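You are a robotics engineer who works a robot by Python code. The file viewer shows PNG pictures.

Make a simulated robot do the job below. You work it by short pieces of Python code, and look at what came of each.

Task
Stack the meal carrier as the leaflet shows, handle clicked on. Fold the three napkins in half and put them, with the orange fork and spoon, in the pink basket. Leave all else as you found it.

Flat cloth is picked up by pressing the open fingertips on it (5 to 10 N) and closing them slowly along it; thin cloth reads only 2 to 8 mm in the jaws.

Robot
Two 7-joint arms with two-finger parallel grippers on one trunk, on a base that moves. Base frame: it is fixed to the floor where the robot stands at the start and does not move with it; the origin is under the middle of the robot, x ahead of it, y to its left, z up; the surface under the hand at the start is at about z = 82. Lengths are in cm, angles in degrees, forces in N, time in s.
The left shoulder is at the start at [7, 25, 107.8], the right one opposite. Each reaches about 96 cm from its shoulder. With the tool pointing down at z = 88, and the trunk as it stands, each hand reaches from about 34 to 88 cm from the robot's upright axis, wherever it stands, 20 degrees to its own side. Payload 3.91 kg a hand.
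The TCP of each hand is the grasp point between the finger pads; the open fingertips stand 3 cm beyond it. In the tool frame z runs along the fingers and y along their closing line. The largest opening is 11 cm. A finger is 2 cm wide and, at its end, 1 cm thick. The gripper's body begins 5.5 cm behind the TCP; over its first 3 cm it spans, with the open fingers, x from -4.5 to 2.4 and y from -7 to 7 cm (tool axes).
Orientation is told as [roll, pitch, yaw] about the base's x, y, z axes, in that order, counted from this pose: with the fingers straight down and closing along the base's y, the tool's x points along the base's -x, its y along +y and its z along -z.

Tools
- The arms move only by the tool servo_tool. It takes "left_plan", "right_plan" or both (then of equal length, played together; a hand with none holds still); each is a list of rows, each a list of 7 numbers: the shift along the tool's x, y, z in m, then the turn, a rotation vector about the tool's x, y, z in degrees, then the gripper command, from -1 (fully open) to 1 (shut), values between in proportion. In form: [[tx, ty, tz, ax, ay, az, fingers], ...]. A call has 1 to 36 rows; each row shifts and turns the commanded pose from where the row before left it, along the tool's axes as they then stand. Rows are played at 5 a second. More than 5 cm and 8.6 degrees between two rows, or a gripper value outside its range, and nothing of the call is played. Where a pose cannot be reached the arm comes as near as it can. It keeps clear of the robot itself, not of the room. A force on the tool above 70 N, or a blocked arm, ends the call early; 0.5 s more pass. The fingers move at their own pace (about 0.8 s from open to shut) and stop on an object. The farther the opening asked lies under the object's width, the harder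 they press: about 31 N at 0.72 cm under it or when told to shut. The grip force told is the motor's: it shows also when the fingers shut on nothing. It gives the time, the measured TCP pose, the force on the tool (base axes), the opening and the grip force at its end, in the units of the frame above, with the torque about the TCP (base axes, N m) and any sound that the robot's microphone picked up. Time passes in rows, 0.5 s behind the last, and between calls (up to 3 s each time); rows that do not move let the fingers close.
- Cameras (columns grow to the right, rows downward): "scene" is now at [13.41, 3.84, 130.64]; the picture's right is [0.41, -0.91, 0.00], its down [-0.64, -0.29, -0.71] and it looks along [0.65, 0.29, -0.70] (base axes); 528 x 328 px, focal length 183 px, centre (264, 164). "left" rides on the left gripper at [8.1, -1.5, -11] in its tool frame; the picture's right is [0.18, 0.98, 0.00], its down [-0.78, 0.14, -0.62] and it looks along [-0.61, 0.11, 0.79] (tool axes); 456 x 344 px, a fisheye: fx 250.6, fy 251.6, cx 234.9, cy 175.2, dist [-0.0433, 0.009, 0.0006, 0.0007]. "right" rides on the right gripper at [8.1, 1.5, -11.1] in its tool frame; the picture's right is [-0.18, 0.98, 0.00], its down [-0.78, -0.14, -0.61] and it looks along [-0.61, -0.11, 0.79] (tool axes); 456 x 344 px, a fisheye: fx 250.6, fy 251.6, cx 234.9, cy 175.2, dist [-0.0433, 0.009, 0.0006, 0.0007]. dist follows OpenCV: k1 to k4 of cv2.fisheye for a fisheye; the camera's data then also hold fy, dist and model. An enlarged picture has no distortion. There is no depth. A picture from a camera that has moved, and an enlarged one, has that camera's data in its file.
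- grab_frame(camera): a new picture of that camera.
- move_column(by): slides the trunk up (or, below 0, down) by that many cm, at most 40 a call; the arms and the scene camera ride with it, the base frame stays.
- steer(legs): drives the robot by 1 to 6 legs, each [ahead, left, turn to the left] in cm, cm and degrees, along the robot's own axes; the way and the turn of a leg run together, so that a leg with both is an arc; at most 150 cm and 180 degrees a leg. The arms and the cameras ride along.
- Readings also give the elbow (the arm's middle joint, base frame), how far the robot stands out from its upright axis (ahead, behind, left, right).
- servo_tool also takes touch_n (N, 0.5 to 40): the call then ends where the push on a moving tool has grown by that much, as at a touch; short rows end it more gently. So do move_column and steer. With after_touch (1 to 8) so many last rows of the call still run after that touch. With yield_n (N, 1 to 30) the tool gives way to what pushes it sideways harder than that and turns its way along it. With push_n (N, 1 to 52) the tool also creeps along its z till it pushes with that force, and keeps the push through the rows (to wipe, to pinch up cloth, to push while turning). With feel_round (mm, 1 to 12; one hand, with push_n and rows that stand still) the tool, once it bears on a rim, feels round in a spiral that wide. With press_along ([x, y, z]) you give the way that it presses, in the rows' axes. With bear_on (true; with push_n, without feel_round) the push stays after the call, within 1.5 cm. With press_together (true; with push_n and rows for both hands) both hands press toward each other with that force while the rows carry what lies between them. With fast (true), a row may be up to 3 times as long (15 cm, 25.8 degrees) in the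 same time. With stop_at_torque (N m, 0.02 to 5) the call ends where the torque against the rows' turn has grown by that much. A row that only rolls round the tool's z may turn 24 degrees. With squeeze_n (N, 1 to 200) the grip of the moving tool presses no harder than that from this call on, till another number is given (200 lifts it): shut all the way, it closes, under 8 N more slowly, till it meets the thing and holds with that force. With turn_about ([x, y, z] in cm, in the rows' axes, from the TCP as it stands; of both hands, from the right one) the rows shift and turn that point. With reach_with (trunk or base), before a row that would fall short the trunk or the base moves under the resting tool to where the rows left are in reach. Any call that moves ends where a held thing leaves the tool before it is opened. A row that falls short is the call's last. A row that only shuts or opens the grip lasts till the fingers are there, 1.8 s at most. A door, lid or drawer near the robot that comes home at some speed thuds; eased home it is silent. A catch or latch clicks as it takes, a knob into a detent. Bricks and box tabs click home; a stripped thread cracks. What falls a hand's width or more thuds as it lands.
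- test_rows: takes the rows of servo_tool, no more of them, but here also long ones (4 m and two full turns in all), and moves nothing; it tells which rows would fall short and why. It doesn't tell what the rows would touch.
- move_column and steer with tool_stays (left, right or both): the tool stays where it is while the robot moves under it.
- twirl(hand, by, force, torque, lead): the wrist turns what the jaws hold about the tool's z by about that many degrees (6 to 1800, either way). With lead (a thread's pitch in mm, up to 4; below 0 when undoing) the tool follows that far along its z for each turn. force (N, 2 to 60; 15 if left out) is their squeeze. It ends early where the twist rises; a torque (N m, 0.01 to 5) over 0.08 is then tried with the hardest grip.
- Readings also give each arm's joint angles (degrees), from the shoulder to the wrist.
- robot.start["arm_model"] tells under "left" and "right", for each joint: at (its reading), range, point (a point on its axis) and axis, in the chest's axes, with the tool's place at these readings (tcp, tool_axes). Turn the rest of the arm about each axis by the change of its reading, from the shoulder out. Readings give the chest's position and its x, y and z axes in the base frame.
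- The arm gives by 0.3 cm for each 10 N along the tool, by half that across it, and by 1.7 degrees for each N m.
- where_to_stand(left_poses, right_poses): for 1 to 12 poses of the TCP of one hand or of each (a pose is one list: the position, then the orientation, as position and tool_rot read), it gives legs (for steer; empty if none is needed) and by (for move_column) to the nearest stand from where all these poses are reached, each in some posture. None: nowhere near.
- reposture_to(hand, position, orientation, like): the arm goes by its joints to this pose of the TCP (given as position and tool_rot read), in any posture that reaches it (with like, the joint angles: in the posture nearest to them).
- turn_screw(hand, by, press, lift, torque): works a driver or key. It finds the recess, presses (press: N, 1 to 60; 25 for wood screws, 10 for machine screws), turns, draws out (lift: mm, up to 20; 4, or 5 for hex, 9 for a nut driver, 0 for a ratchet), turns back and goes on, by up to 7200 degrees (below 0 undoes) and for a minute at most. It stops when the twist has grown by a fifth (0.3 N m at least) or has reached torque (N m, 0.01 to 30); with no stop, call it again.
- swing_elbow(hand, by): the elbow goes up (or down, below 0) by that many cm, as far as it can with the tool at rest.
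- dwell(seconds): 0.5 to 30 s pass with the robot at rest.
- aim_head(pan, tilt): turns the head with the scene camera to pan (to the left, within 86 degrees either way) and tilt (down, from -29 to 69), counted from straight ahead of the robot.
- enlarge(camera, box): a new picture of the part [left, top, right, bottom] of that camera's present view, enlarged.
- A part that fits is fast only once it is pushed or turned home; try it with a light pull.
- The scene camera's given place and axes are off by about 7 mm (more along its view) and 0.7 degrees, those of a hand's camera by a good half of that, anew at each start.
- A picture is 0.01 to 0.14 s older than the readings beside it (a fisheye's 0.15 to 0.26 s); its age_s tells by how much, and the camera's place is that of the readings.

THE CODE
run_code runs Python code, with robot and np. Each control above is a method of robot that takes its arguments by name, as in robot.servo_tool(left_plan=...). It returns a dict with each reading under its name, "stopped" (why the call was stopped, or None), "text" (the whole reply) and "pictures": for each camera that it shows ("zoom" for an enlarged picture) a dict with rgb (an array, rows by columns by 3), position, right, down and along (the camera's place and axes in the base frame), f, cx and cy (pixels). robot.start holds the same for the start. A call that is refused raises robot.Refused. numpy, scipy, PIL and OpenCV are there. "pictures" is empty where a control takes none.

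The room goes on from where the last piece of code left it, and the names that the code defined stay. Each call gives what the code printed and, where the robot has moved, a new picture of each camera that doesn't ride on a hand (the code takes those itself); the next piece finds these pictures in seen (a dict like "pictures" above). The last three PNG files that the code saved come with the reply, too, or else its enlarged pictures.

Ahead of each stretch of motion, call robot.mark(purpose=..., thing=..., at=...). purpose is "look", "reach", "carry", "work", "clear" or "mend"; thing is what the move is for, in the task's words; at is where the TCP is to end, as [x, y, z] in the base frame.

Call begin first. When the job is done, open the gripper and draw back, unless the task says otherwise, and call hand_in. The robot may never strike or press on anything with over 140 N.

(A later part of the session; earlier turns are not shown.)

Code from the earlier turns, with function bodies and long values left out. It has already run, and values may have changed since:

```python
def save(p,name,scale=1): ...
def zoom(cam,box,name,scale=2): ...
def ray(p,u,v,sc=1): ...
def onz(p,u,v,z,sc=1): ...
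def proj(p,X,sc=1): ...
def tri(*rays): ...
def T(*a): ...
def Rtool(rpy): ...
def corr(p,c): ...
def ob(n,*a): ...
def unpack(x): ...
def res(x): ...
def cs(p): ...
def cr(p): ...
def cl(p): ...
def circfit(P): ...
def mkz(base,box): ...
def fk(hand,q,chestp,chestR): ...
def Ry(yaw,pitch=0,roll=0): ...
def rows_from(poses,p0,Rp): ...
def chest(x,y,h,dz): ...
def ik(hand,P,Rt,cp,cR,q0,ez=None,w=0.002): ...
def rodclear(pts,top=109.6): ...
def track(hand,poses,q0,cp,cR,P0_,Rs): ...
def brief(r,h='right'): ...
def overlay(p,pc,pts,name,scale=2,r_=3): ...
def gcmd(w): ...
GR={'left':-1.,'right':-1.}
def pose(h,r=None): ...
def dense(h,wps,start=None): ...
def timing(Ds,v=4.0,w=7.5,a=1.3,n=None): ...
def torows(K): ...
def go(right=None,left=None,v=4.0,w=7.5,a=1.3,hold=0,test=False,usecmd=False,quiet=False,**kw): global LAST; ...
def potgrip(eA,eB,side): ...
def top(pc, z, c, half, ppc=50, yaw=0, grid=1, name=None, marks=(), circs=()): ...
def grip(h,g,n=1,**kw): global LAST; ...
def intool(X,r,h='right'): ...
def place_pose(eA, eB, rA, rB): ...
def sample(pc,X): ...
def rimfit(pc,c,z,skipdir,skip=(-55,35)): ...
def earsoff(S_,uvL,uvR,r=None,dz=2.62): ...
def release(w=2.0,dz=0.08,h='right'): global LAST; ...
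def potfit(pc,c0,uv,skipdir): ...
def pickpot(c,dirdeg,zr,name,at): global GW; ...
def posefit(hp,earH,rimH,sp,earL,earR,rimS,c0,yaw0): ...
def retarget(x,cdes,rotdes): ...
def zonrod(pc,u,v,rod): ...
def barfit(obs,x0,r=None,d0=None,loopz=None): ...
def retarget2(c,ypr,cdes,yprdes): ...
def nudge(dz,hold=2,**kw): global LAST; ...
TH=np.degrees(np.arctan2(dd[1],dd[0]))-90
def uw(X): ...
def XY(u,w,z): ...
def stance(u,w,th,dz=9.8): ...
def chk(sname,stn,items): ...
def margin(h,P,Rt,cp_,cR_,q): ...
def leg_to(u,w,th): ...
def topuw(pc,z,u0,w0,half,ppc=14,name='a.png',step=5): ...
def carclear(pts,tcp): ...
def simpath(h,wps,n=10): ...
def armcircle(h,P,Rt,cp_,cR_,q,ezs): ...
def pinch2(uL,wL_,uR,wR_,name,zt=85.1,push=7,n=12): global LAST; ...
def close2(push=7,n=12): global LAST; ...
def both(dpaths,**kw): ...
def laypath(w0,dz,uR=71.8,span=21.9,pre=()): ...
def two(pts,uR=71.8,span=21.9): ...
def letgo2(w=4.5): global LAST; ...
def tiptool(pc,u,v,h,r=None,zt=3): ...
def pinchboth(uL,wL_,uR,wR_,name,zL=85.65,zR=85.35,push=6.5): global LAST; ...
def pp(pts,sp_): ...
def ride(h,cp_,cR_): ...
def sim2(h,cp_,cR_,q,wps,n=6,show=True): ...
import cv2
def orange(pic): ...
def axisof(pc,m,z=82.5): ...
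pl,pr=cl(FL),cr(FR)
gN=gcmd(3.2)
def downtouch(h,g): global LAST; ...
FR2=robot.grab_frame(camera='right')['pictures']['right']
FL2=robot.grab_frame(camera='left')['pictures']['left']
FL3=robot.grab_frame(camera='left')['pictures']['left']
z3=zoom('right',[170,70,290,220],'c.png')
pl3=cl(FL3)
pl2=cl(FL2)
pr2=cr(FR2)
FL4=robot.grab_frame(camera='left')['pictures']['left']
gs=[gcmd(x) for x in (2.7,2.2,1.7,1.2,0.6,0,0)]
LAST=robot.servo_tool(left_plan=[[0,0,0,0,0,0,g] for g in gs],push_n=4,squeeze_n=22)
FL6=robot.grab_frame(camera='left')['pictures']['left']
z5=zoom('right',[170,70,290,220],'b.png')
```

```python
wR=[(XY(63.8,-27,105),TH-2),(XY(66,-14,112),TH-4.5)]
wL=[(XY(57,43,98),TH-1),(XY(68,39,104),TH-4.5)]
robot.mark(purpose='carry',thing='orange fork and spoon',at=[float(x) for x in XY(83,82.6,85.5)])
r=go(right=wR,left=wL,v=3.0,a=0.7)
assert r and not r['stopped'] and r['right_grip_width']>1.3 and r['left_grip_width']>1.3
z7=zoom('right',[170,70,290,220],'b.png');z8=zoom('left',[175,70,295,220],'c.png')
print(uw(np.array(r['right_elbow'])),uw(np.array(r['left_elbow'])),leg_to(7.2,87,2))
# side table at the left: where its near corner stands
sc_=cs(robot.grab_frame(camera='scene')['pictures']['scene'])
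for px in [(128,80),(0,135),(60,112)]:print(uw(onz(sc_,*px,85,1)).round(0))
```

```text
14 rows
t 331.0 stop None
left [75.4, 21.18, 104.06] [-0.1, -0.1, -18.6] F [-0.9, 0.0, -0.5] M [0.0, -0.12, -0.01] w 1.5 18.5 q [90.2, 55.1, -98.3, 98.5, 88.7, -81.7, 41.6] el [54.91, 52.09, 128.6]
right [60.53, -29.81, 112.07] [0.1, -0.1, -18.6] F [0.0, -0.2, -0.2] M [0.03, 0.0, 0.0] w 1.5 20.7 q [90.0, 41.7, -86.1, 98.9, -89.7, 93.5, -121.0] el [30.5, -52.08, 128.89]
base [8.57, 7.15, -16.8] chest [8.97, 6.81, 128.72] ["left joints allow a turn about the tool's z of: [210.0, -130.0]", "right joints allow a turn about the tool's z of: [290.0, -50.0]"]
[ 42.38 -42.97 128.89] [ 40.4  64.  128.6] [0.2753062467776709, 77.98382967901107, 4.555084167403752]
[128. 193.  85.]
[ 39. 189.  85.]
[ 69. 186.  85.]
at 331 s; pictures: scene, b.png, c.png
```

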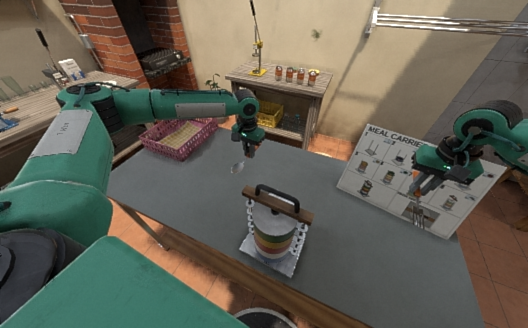

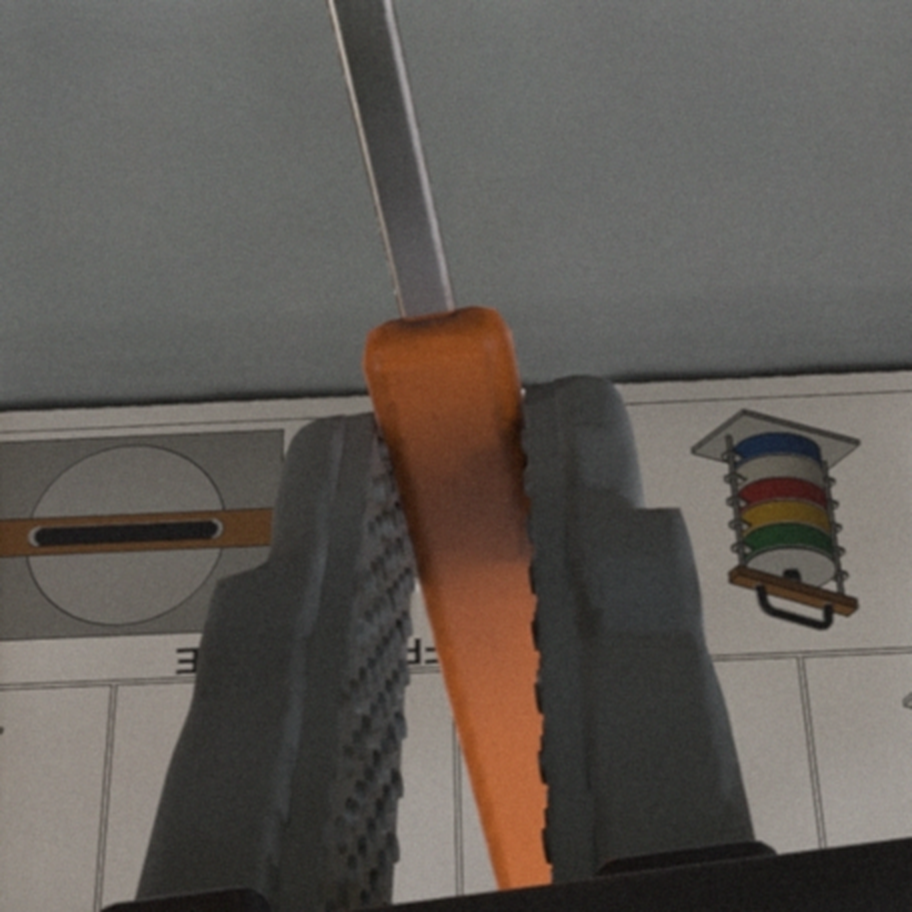

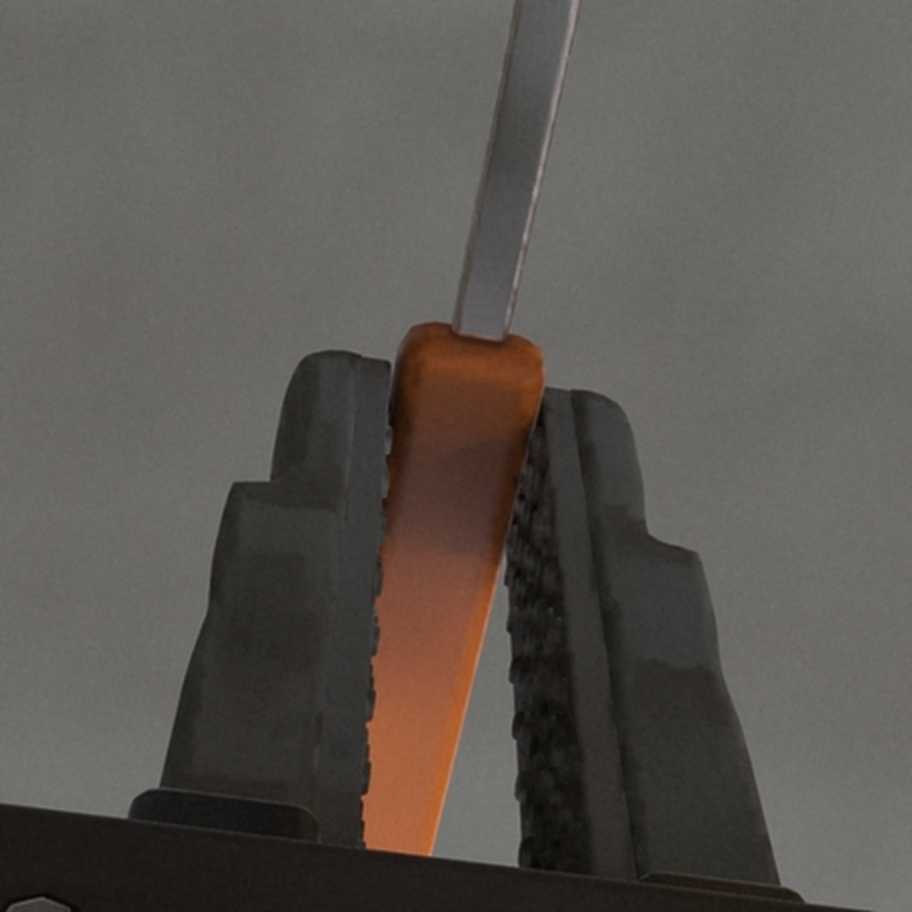

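```python
r=robot.steer(legs=[leg_to(7.0,86,2)]);LAST=r;brief(r,'both')
x,y,h=r['robot x, y, heading'];print(uw(np.array([x,y,0])),h-TH,uw(pose('right')[0]),uw(pose('left')[0]))
B_=zoom('scene',[290,95,400,185],'a.png')
FR7=robot.grab_frame(camera='right')['pictures']['right'];save(FR7,'b.png',2)
FL7=robot.grab_frame(camera='left')['pictures']['left'];save(FL7,'c.png',2)
```

```text
t 335.3 stop None
left [93.99, 100.51, 104.05] [0.0, -0.1, -14.6] F [-0.6, 0.0, -0.6] M [-0.01, -0.08, 0.0] w 1.5 18.1 q [90.2, 55.0, -98.3, 98.4, 88.7, -81.7, 41.6] el [71.4, 129.99, 128.51]
right [82.71, 48.66, 112.02] [0.2, -0.1, -14.6] F [-0.4, 0.4, 0.3] M [-0.05, -0.05, 0.0] w 1.5 20.2 q [89.9, 41.7, -86.1, 98.9, -89.7, 93.5, -121.0] el [54.39, 24.42, 128.91]
base [27.86, 81.49, -12.6] chest [28.7, 81.53, 128.7] []
[ 6.95 85.84  0.  ] 1.644915832596249 [ 68.19  67.52 112.02] [ 66.37 120.55 104.05]
at 335 s; pictures: scene, a.png, b.png, c.png
```

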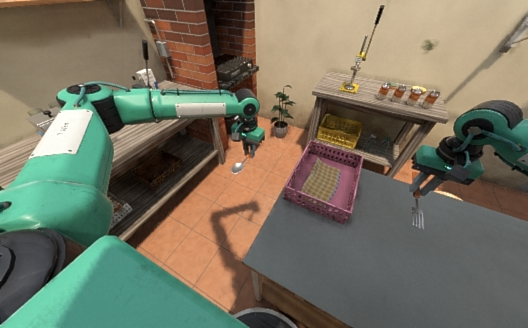

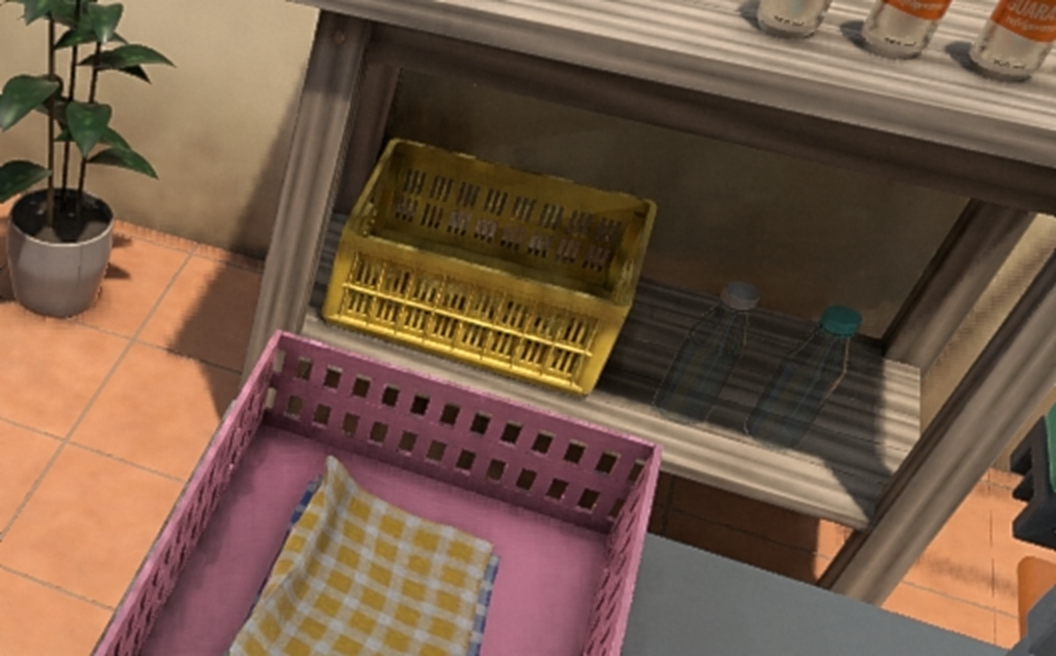

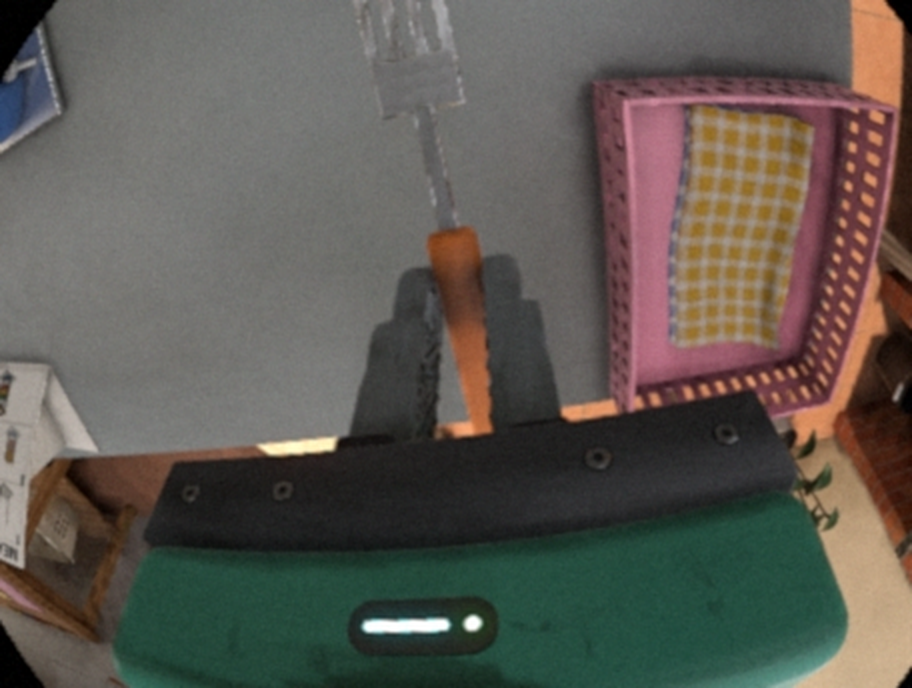

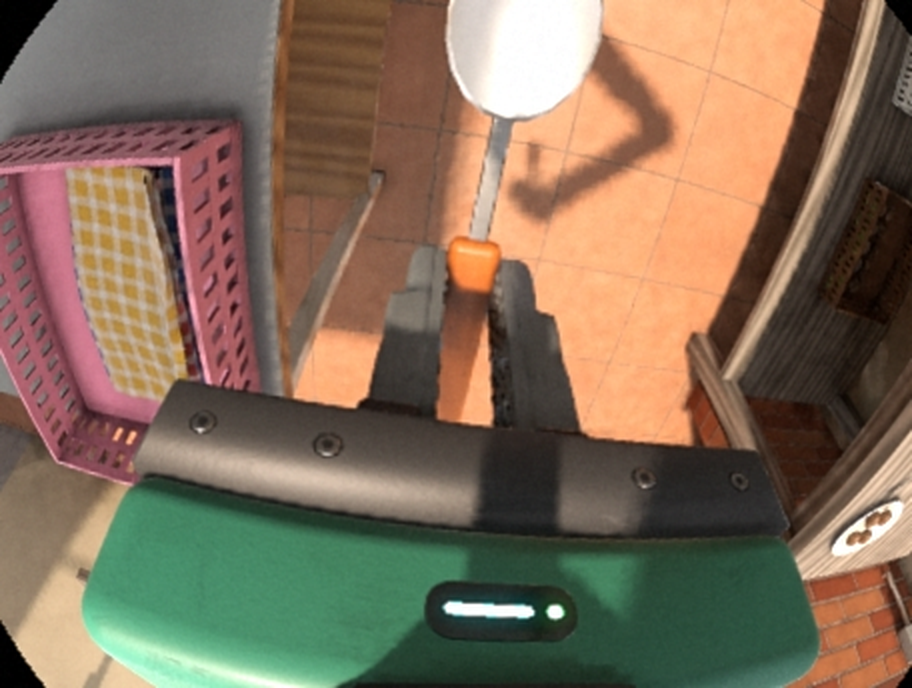

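```python
B2_=zoom('scene',[275,135,375,230],'a.png')
pr7=cr(FR7);pl7=cl(FL7)
print('rim',[uw(onz(pr7,u,v,90.7,2)).round(1) for u,v in[(625,98),(893,105),(632,250),(627,400)]])
print('napkin edge',[uw(onz(pr7,u,v,82.3,2)).round(1) for u,v in[(686,110),(671,230),(669,345)]])
print('floor edge',[uw(onz(pr7,u,v,82.0,2)).round(1) for u,v in[(637,383)]])
print('left cam rim',[uw(onz(pl7,u,v,90.7,2)).round(1) for u,v in[(177,160),(60,460)]], 'napkin',[uw(onz(pl7,u,v,82.5,2)).round(1) for u,v in[(67,175),(85,310),(112,390)]])
```

```text
rim [array([66.5, 78.5, 90.7]), array([ 66.4, 103.6,  90.7]), array([77.9, 78.3, 90.7]), array([93.3, 77.9, 90.7])]
napkin edge [array([69.5, 86.4, 82.3]), array([81. , 84.6, 82.3]), array([94.7, 84.9, 82.3])]
floor edge [array([99.9, 81.4, 82. ])]
left cam rim [array([ 66.9, 104.2,  90.7]), array([100.9,  79.6,  90.7])] napkin [array([70.9, 86.7, 82.5]), array([85.3, 85.2, 82.5]), array([96.2, 85.2, 82.5])]
at 335 s; pictures: a.png
```

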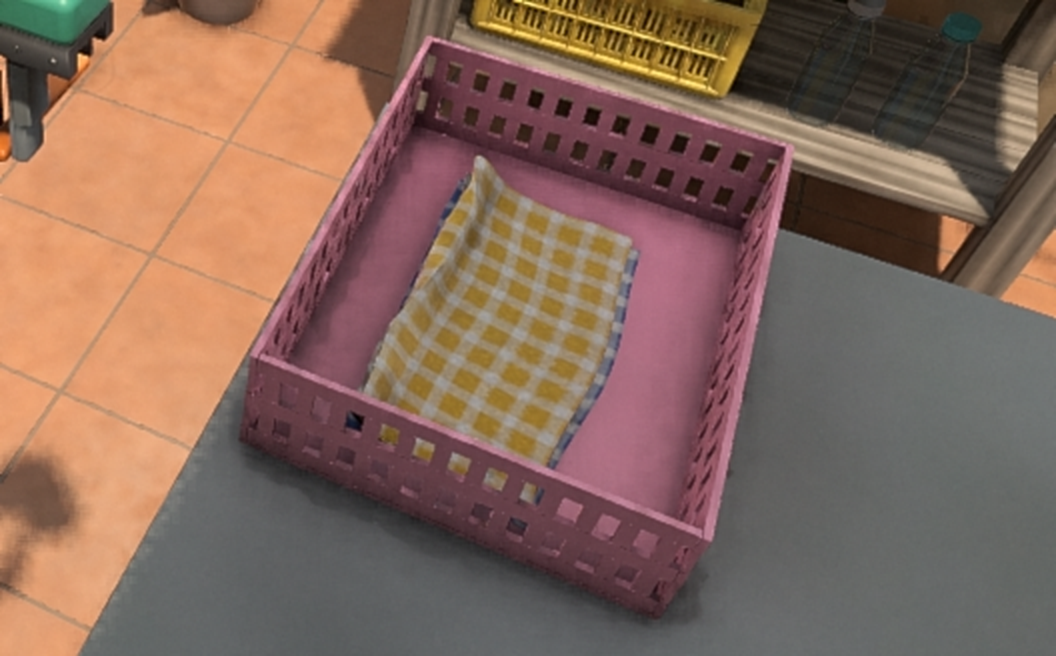

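```python
robot.mark(purpose='carry',thing='orange spoon',at=[float(x) for x in XY(84,91.3,87.1)])
wL=[(XY(77,102,102),TH),(XY(83.6,92,96.5),TH),(XY(84,91.3,88.2),TH)]
wR=[(XY(72,67.5,108),TH),(XY(75,67.5,104),TH),(XY(77,67.5,102),TH)]
r=go(left=wL,right=wR,v=3.0,a=0.7)
assert r and not r['stopped']
FL8=robot.grab_frame(camera='left')['pictures']['left'];save(FL8,'a.png',2)
B3_=zoom('scene',[285,140,365,215],'b.png')
FR8=robot.grab_frame(camera='right')['pictures']['right'];save(FR8,'c.png',2)
```

```text
19 rows
t 340.1 stop None
left [103.97, 67.94, 88.34] [-0.1, 0.1, -14.5] F [-0.9, -0.1, -0.5] M [0.01, -0.11, -0.01] w 1.5 18.6 q [75.0, -3.3, -97.6, 27.8, 88.7, -73.4, 30.5] el [77.02, 91.91, 118.21]
right [91.25, 46.57, 102.04] [0.1, 0.0, -14.1] F [-0.2, 0.0, 0.1] M [0.02, -0.02, 0.0] w 1.5 20.6 q [82.7, 33.1, -89.1, 78.4, -95.6, 85.5, -133.2] el [58.51, 28.5, 124.4]
base [27.87, 81.5, -12.6] chest [28.82, 81.47, 128.74] ["left joints allow a turn about the tool's z of: [200.0, -140.0]", "right joints allow a turn about the tool's z of: [310.0, -30.0]"]
at 340 s; pictures: scene, a.png, b.png, c.png
```

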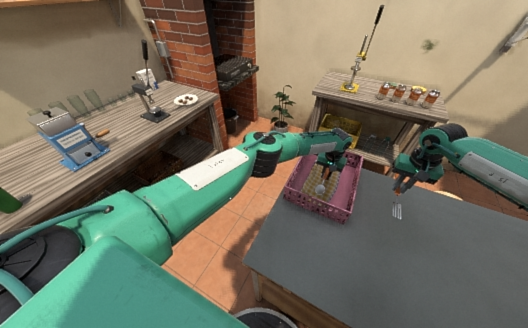

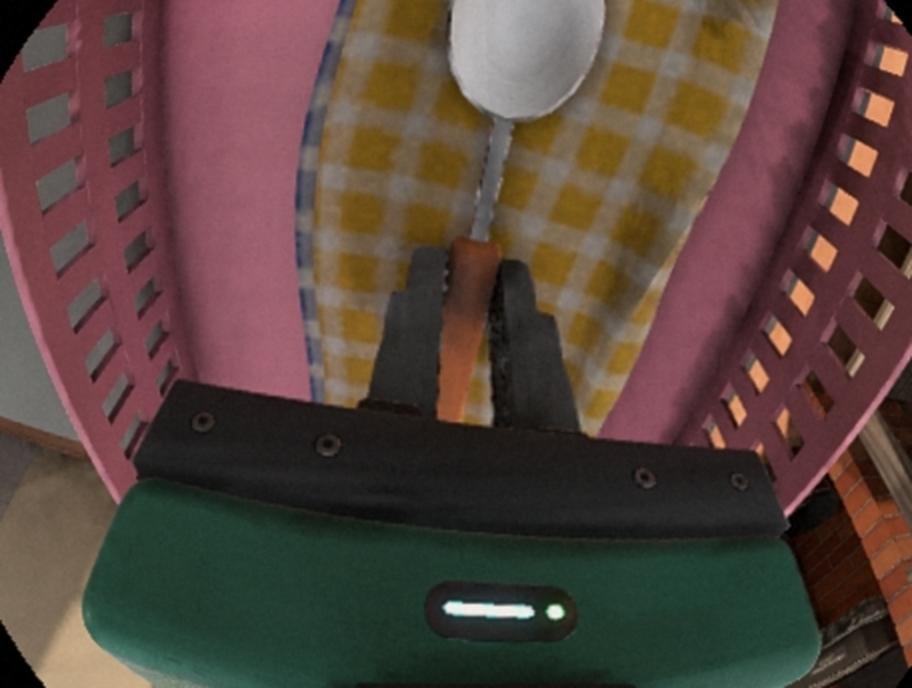

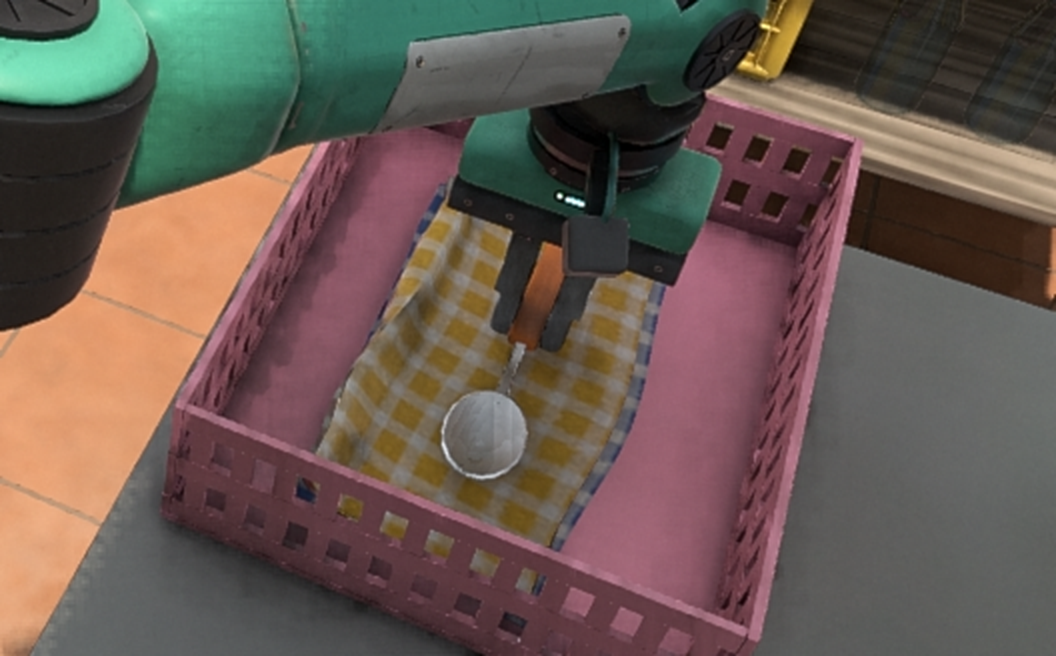

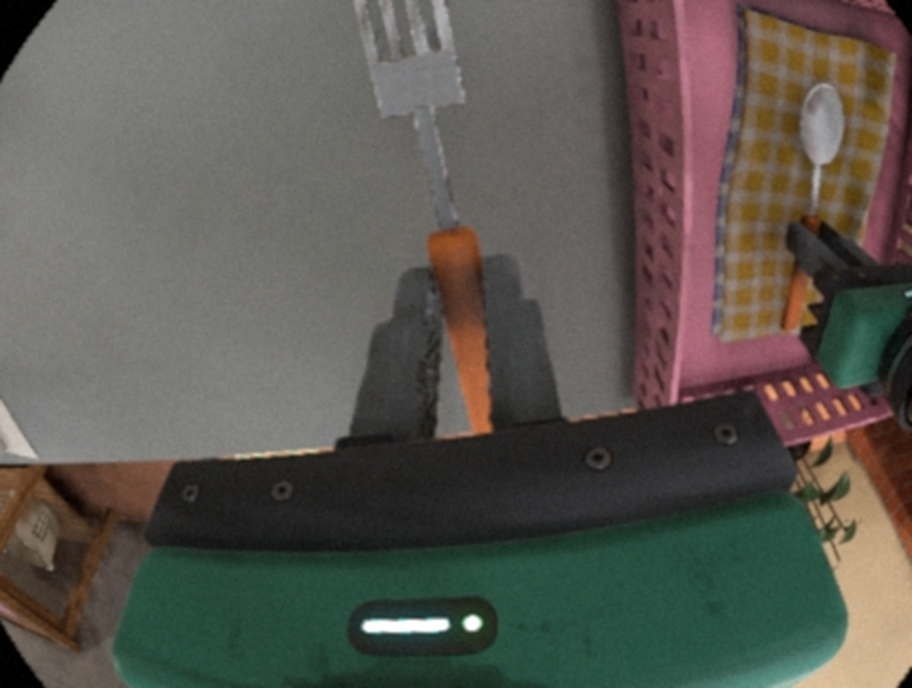

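```python
r=go(left=[(XY(84,91.6,87.0),TH)],v=1.0,a=0.5,touch_n=2.5)
robot.mark(purpose='clear',thing='orange spoon',at=[float(x) for x in XY(70,114,104)])
g=gcmd(2.8)
LAST=robot.servo_tool(left_plan=[[0,0,0,0,0,0,g]]*2);GR['left']=g;brief(LAST,'left')
FL9=robot.grab_frame(camera='left')['pictures']['left'];save(FL9,'a.png',2)
B4_=zoom('scene',[295,150,355,205],'b.png')
z9=zoom('right',[340,0,456,190],'c.png')
```

```text
4 rows
t 341.2 stop None
left [103.87, 67.99, 86.93] [0.2, -0.2, -14.1] F [-0.3, 0.1, -0.3] M [-0.02, -0.05, 0.0] w 1.5 19.0 q [73.7, -4.3, -97.6, 25.9, 88.0, -72.4, 30.2] el [76.61, 91.29, 117.41]
base [27.86, 81.5, -12.6] chest [28.8, 81.43, 128.74] ["left joints allow a turn about the tool's z of: [200.0, -140.0]"]
t 342.1 stop None
left [103.85, 68.05, 86.97] [0.3, -0.1, -14.1] F [-0.7, 0.0, -0.1] M [0.0, -0.1, 0.0] w 2.82 0.1 q [73.8, -4.2, -97.6, 26.0, 88.0, -72.5, 30.3] el [76.59, 91.39, 117.4]
base [27.86, 81.49, -12.6] chest [28.79, 81.44, 128.74] ["left joints allow a turn about the tool's z of: [200.0, -140.0]"]
at 342 s; pictures: scene, a.png, b.png, c.png
```

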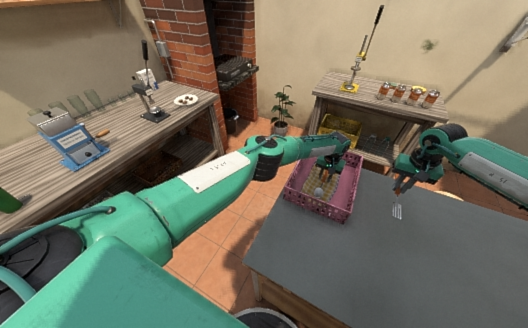

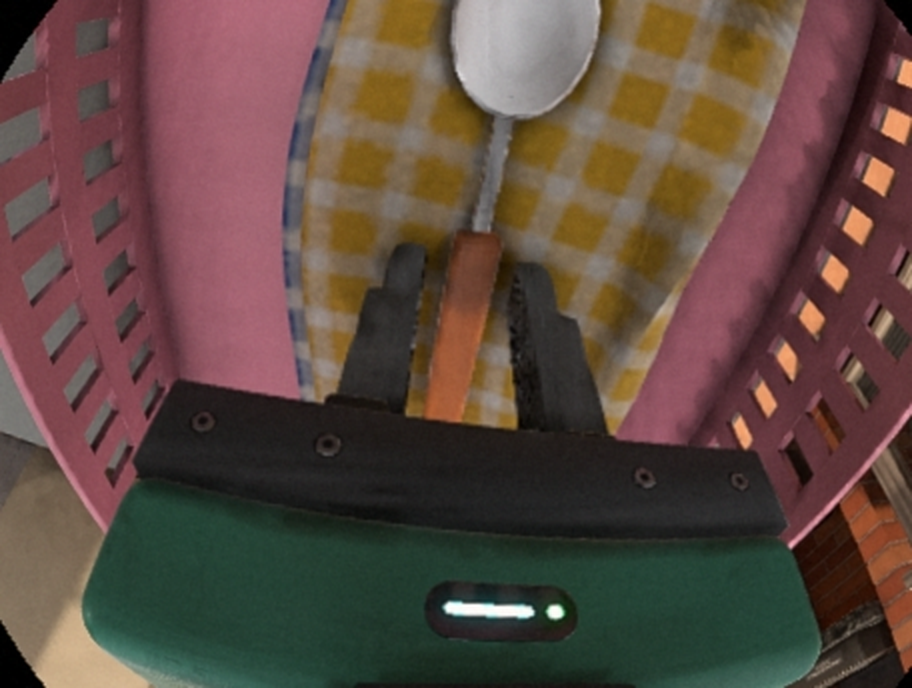

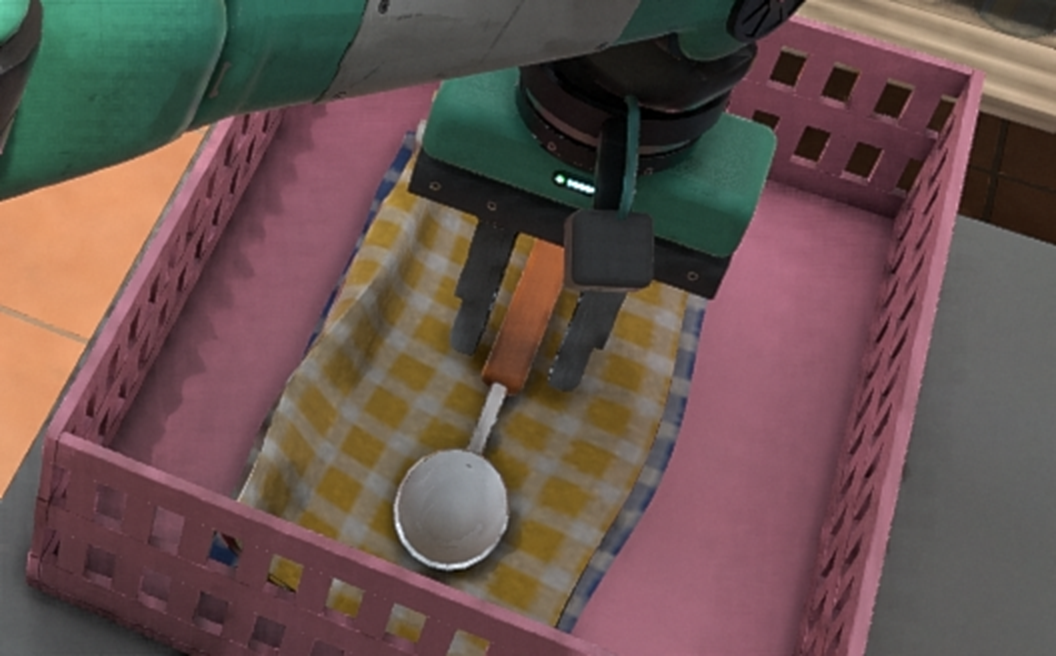

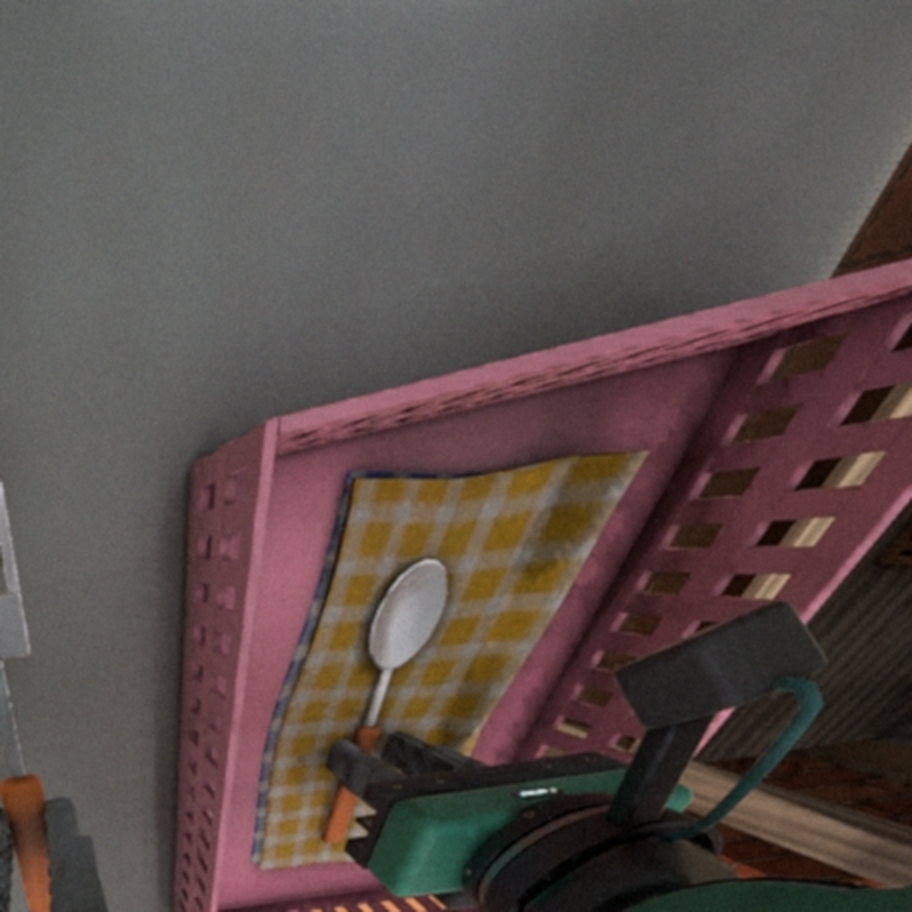

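```python
wL=[(XY(83.9,91.7,94),TH),(XY(80,98,102),TH,gcmd(5)),(XY(60,116,108),TH,gcmd(8))]
wR=[(XY(82,80,101),TH),(XY(83.9,87.3,96),TH),(XY(84,87.6,87.6),TH)]
KL=timing([dense('left',wL)],4.0,7.5,1.2)[0];KR=timing([dense('right',wR)],3.0,7.5,0.7)[0]
rl,rr=torows(KL),torows(KR);d=6
rr=[[0,0,0,0,0,0,1.0]]*d+rr
rl=rl+[[0,0,0,0,0,0,float(KL[-1,6])]]*(len(rr)-len(rl))
PLk=np.array([KL[min(i,len(KL)-1),:3] for i in range(len(rr)+1)]);PRk=np.array([KR[max(0,min(i-d,len(KR)-1)),:3] for i in range(len(rr)+1)])
sep=np.linalg.norm((PLk-PRk)[:,:2],axis=1);print(len(rl),len(rr),sep.round(0))
tr=robot.test_rows(left_plan=rl,right_plan=rr);print(tr['text'])
assert sep.min()>22 and 'every row is in reach' in tr['text']
robot.mark(purpose='carry',thing='orange fork',at=[float(x) for x in XY(84,87.6,86.5)])
LAST=robot.servo_tool(left_plan=rl,right_plan=rr);GR['left']=float(KL[-1,6]);brief(LAST,'both')
FR9=robot.grab_frame(camera='right')['pictures']['right'];save(FR9,'a.png',2)
B5_=zoom('scene',[285,140,365,215],'b.png')
```

```text
21 21 [25. 25. 25. 25. 26. 28. 30. 32. 34. 35. 36. 37. 39. 39. 39. 38. 37. 37. 37. 37. 37. 37.]
every row is in reach
t 347.5 stop None
left [86.66, 97.82, 107.83] [-0.3, -0.3, -14.2] F [-0.9, -0.5, -0.4] M [0.05, -0.12, 0.0] w 8.05 0.0 q [93.2, 57.5, -96.3, 112.8, 89.9, -85.5, 53.8] el [70.3, 131.31, 129.71]
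right [103.44, 64.43, 87.5] [-0.1, 0.1, -14.1] F [0.3, -0.1, -0.1] M [0.01, 0.04, 0.01] w 1.5 20.7 q [73.2, -15.2, -98.5, 7.2, -88.1, 73.3, -155.3] el [67.71, 59.79, 117.41]
base [27.86, 81.49, -12.6] chest [28.81, 81.79, 128.59] ["left joints allow a turn about the tool's z of: [220.0, -110.0]", "right joints allow a turn about the tool's z of: [330.0, -20.0]"]
at 348 s; pictures: scene, a.png, b.png
```

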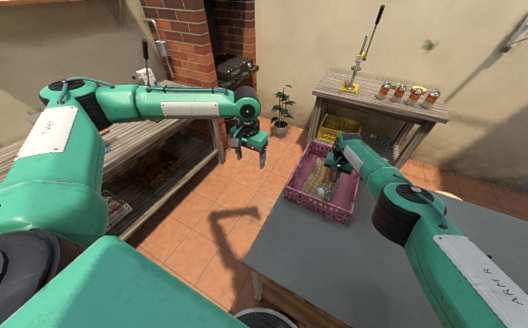

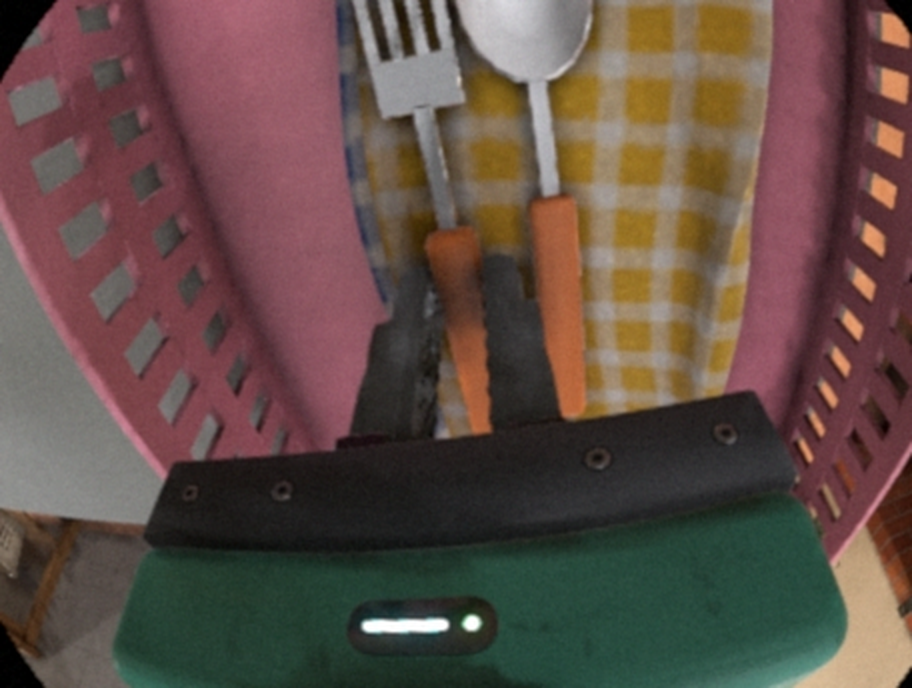

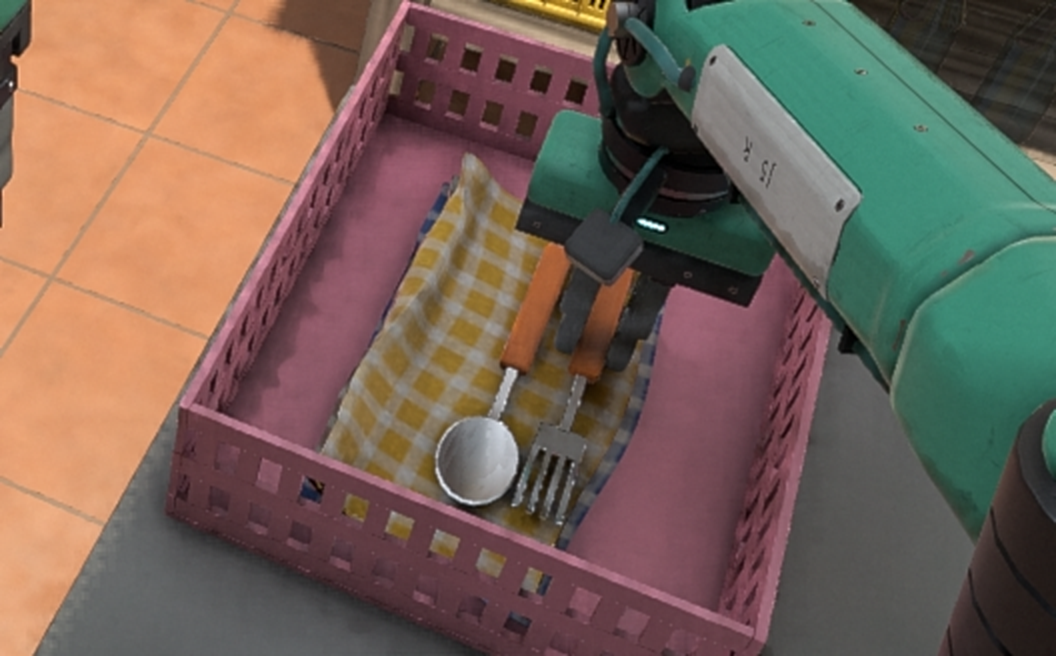

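```python
r=go(right=[(XY(83.4,87.6,86.45),TH)],v=1.0,a=0.5,touch_n=2.5)
assert r and r['right_position'][2]<86.9
robot.mark(purpose='clear',thing='orange fork',at=[float(x) for x in XY(62,66,108)])
g=gcmd(2.6)
LAST=robot.servo_tool(right_plan=[[0,0,0,0,0,0,g]]*2);GR['right']=g;brief(LAST,'right')
FR10=robot.grab_frame(camera='right')['pictures']['right'];save(FR10,'a.png',2)
assert LAST['right_grip_width']>2.3
r=go(right=[(XY(83.2,87.5,94),TH),(XY(78,82,103),TH,gcmd(5)),(XY(62,66,108),TH,gcmd(8))],v=4,a=1.1)
B6_=zoom('scene',[280,135,372,228],'b.png')
FR11=robot.grab_frame(camera='right')['pictures']['right'];save(FR11,'c.png',2)
```

```text
4 rows
t 349.6 stop None
right [102.02, 64.03, 86.57] [0.0, -0.4, -14.7] F [0.1, 0.0, 0.2] M [0.01, 0.01, 0.0] w 1.5 20.8 q [74.2, -5.9, -101.1, 26.5, -89.0, 71.2, -144.2] el [67.89, 53.3, 117.49]
base [27.86, 81.49, -12.6] chest [28.78, 81.74, 128.58] ["right joints allow a turn about the tool's z of: [310.0, -20.0]"]
t 350.4 stop None
right [101.99, 64.14, 86.6] [0.0, -0.3, -14.7] F [-0.1, 0.2, 0.2] M [-0.03, -0.01, 0.0] w 2.59 0.1 q [74.2, -5.8, -101.2, 26.7, -89.1, 71.3, -144.0] el [67.89, 53.3, 117.49]
base [27.86, 81.49, -12.6] chest [28.79, 81.78, 128.58] ["right joints allow a turn about the tool's z of: [310.0, -20.0]"]
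15 rows
t 354.2 stop None
right [76.43, 48.7, 107.95] [0.2, 0.1, -13.9] F [0.1, 0.0, 0.1] M [0.0, 0.01, 0.01] w 7.9 0.1 q [94.7, 48.1, -98.1, 110.9, -88.7, 84.3, -116.3] el [50.7, 21.8, 130.61]
base [27.86, 81.49, -12.6] chest [28.66, 81.64, 128.57] ["right joints allow a turn about the tool's z of: [290.0, -50.0]"]
at 354 s; pictures: scene, a.png, b.png, c.png
```

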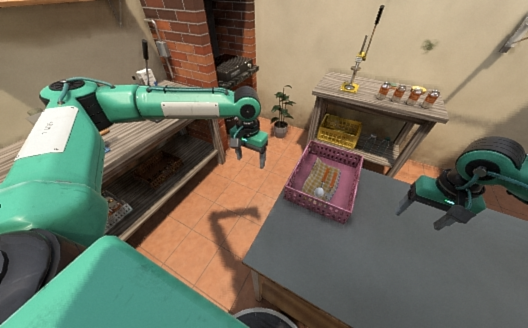

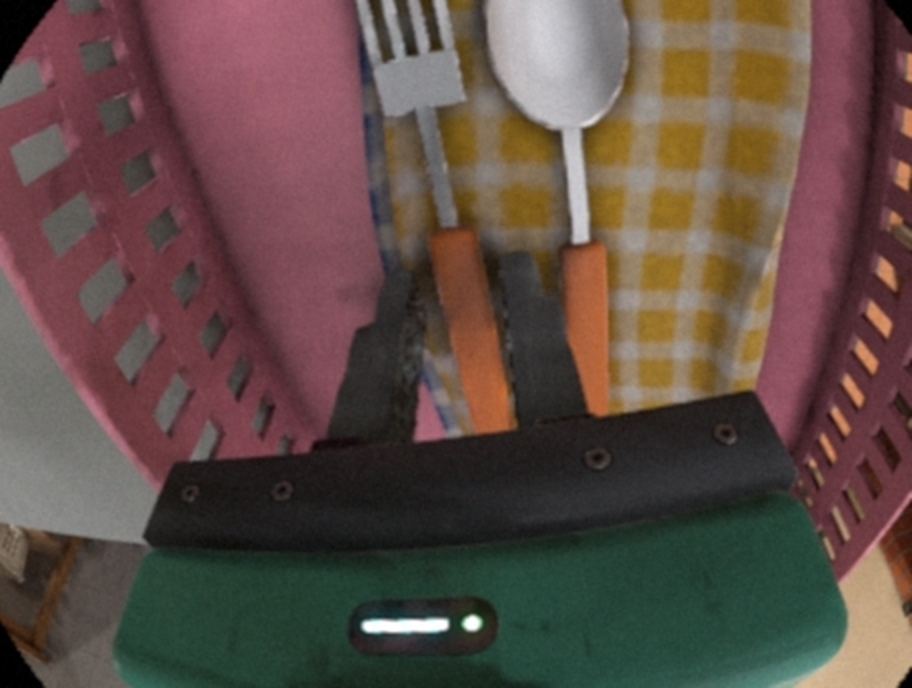

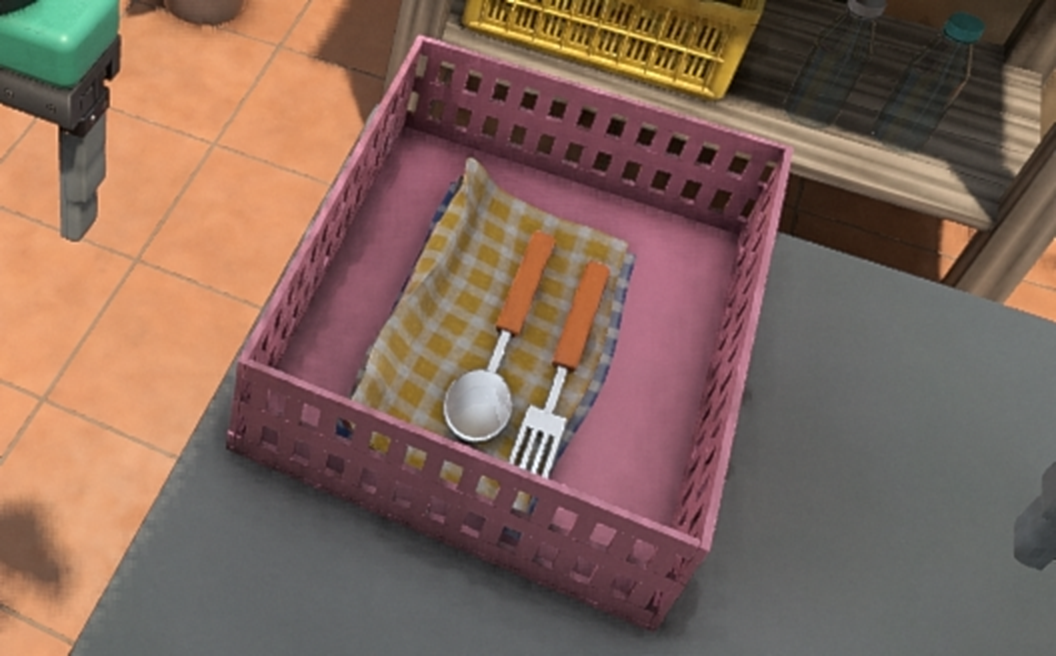

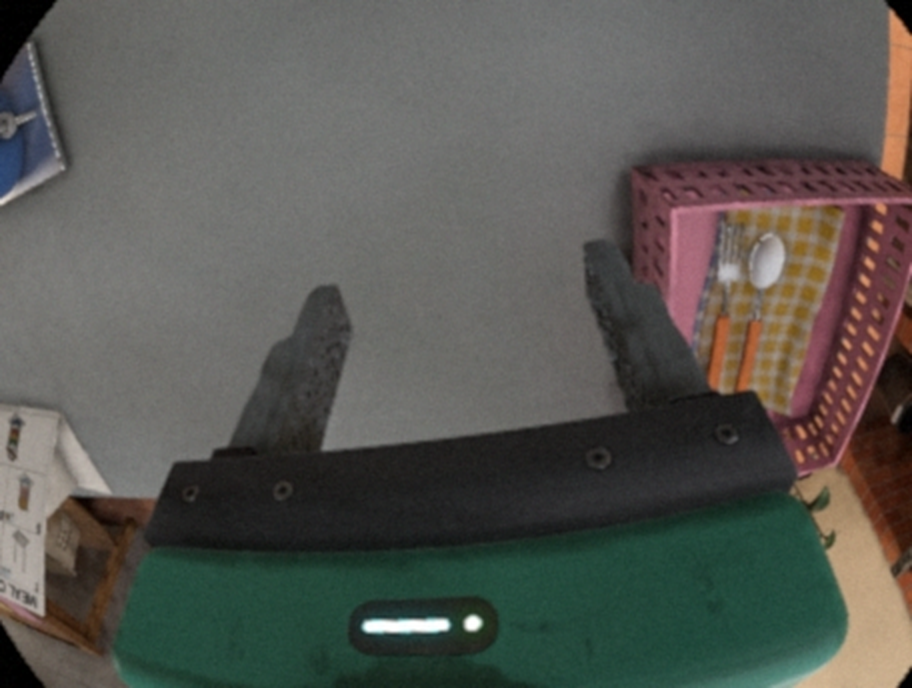

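```python
z=zoom('left',[0,40,140,250],'a.png')
z=zoom('right',[0,0,70,130],'b.png')
z=zoom('scene',[296,150,352,206],'c.png')
print('carrier plate corner now',uw(onz(cr(FR11),65,168,82,2)).round(1),'before',uw(onz(pl,182,198,82,2)).round(1))
```

```text
carrier plate corner now [53.6 28.7 82. ] before [54.6 29.1 82. ]
at 354 s; pictures: a.png, b.png, c.png
```

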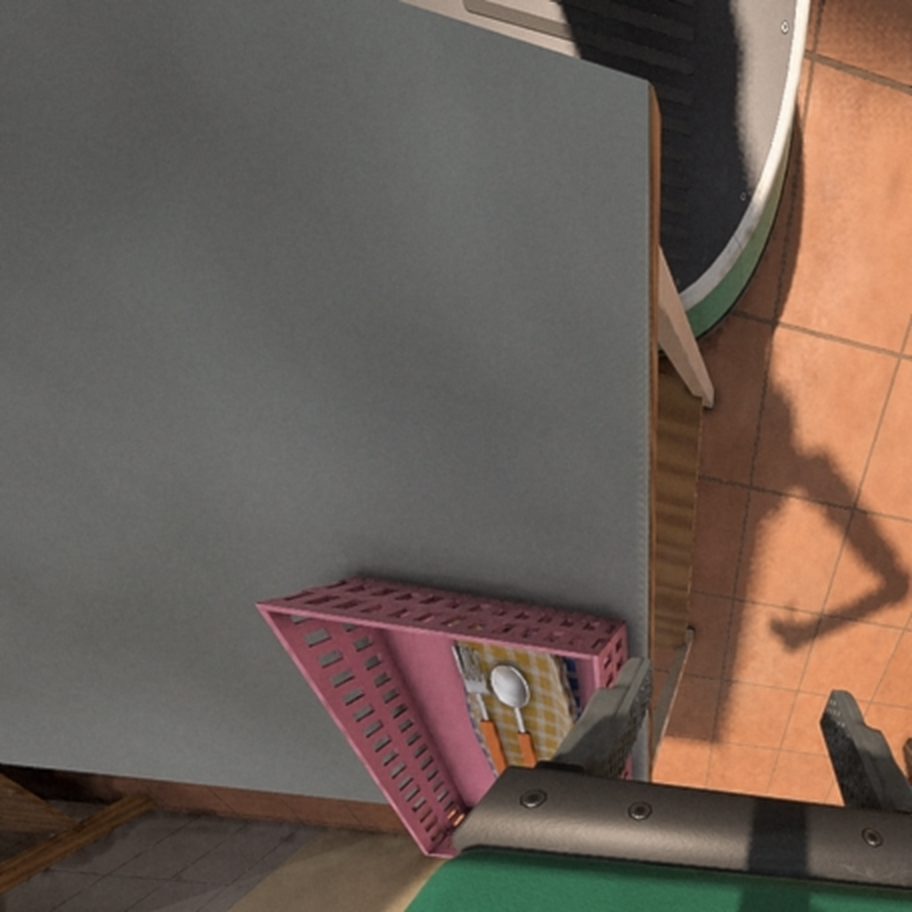

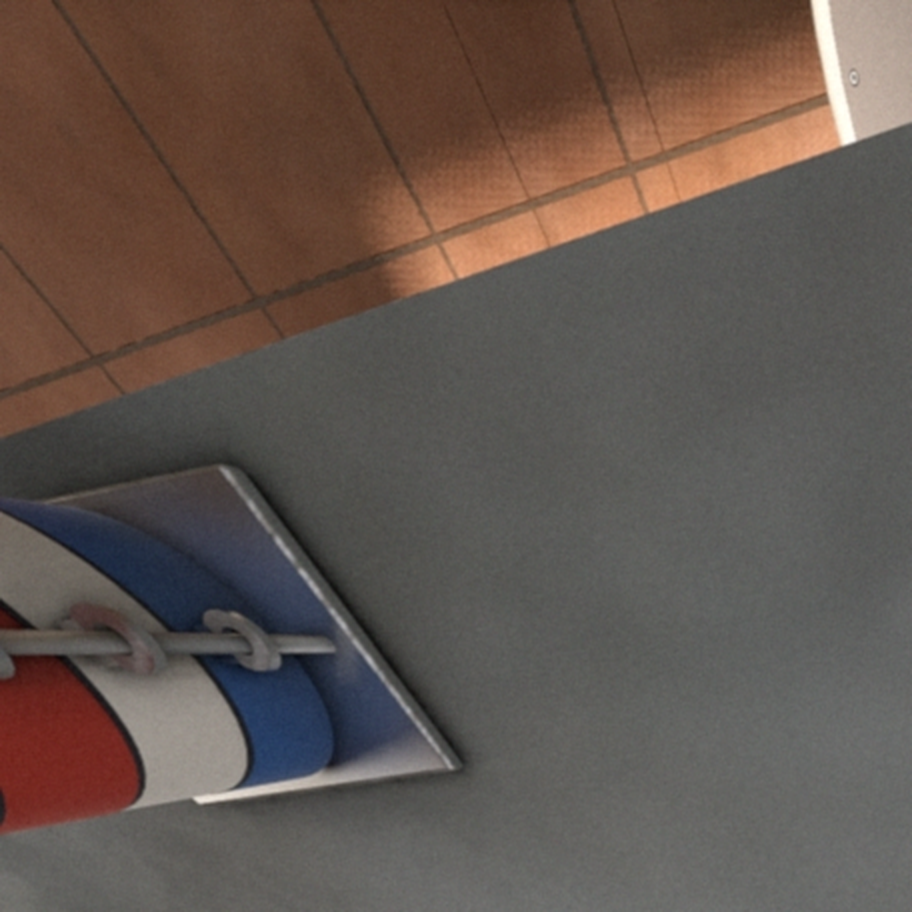

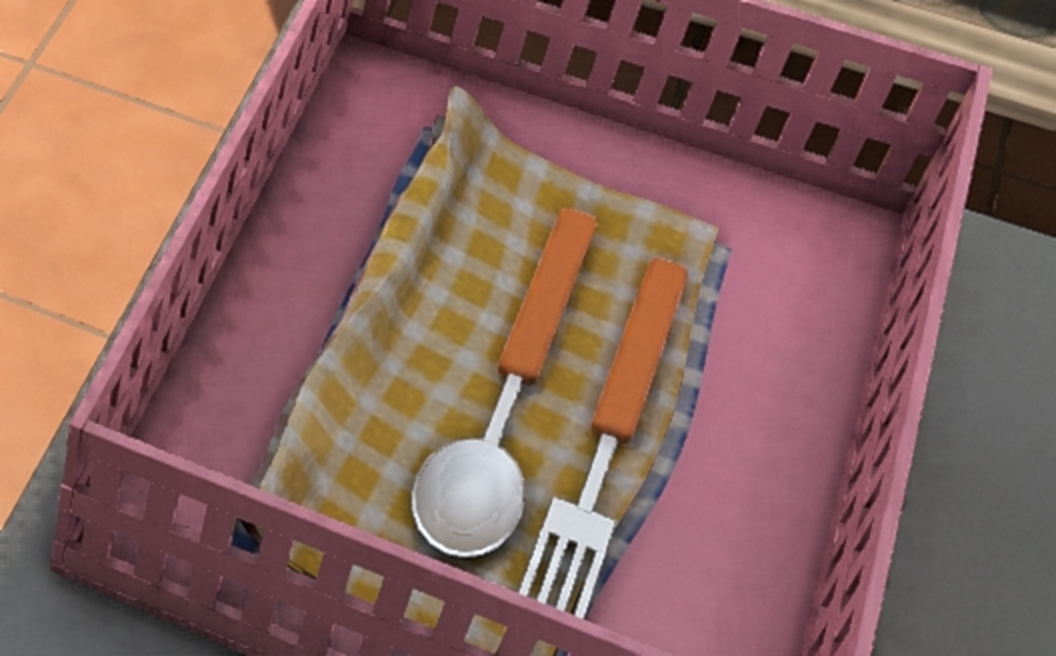

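Request:
hand_in()

```text
Handed in.
```

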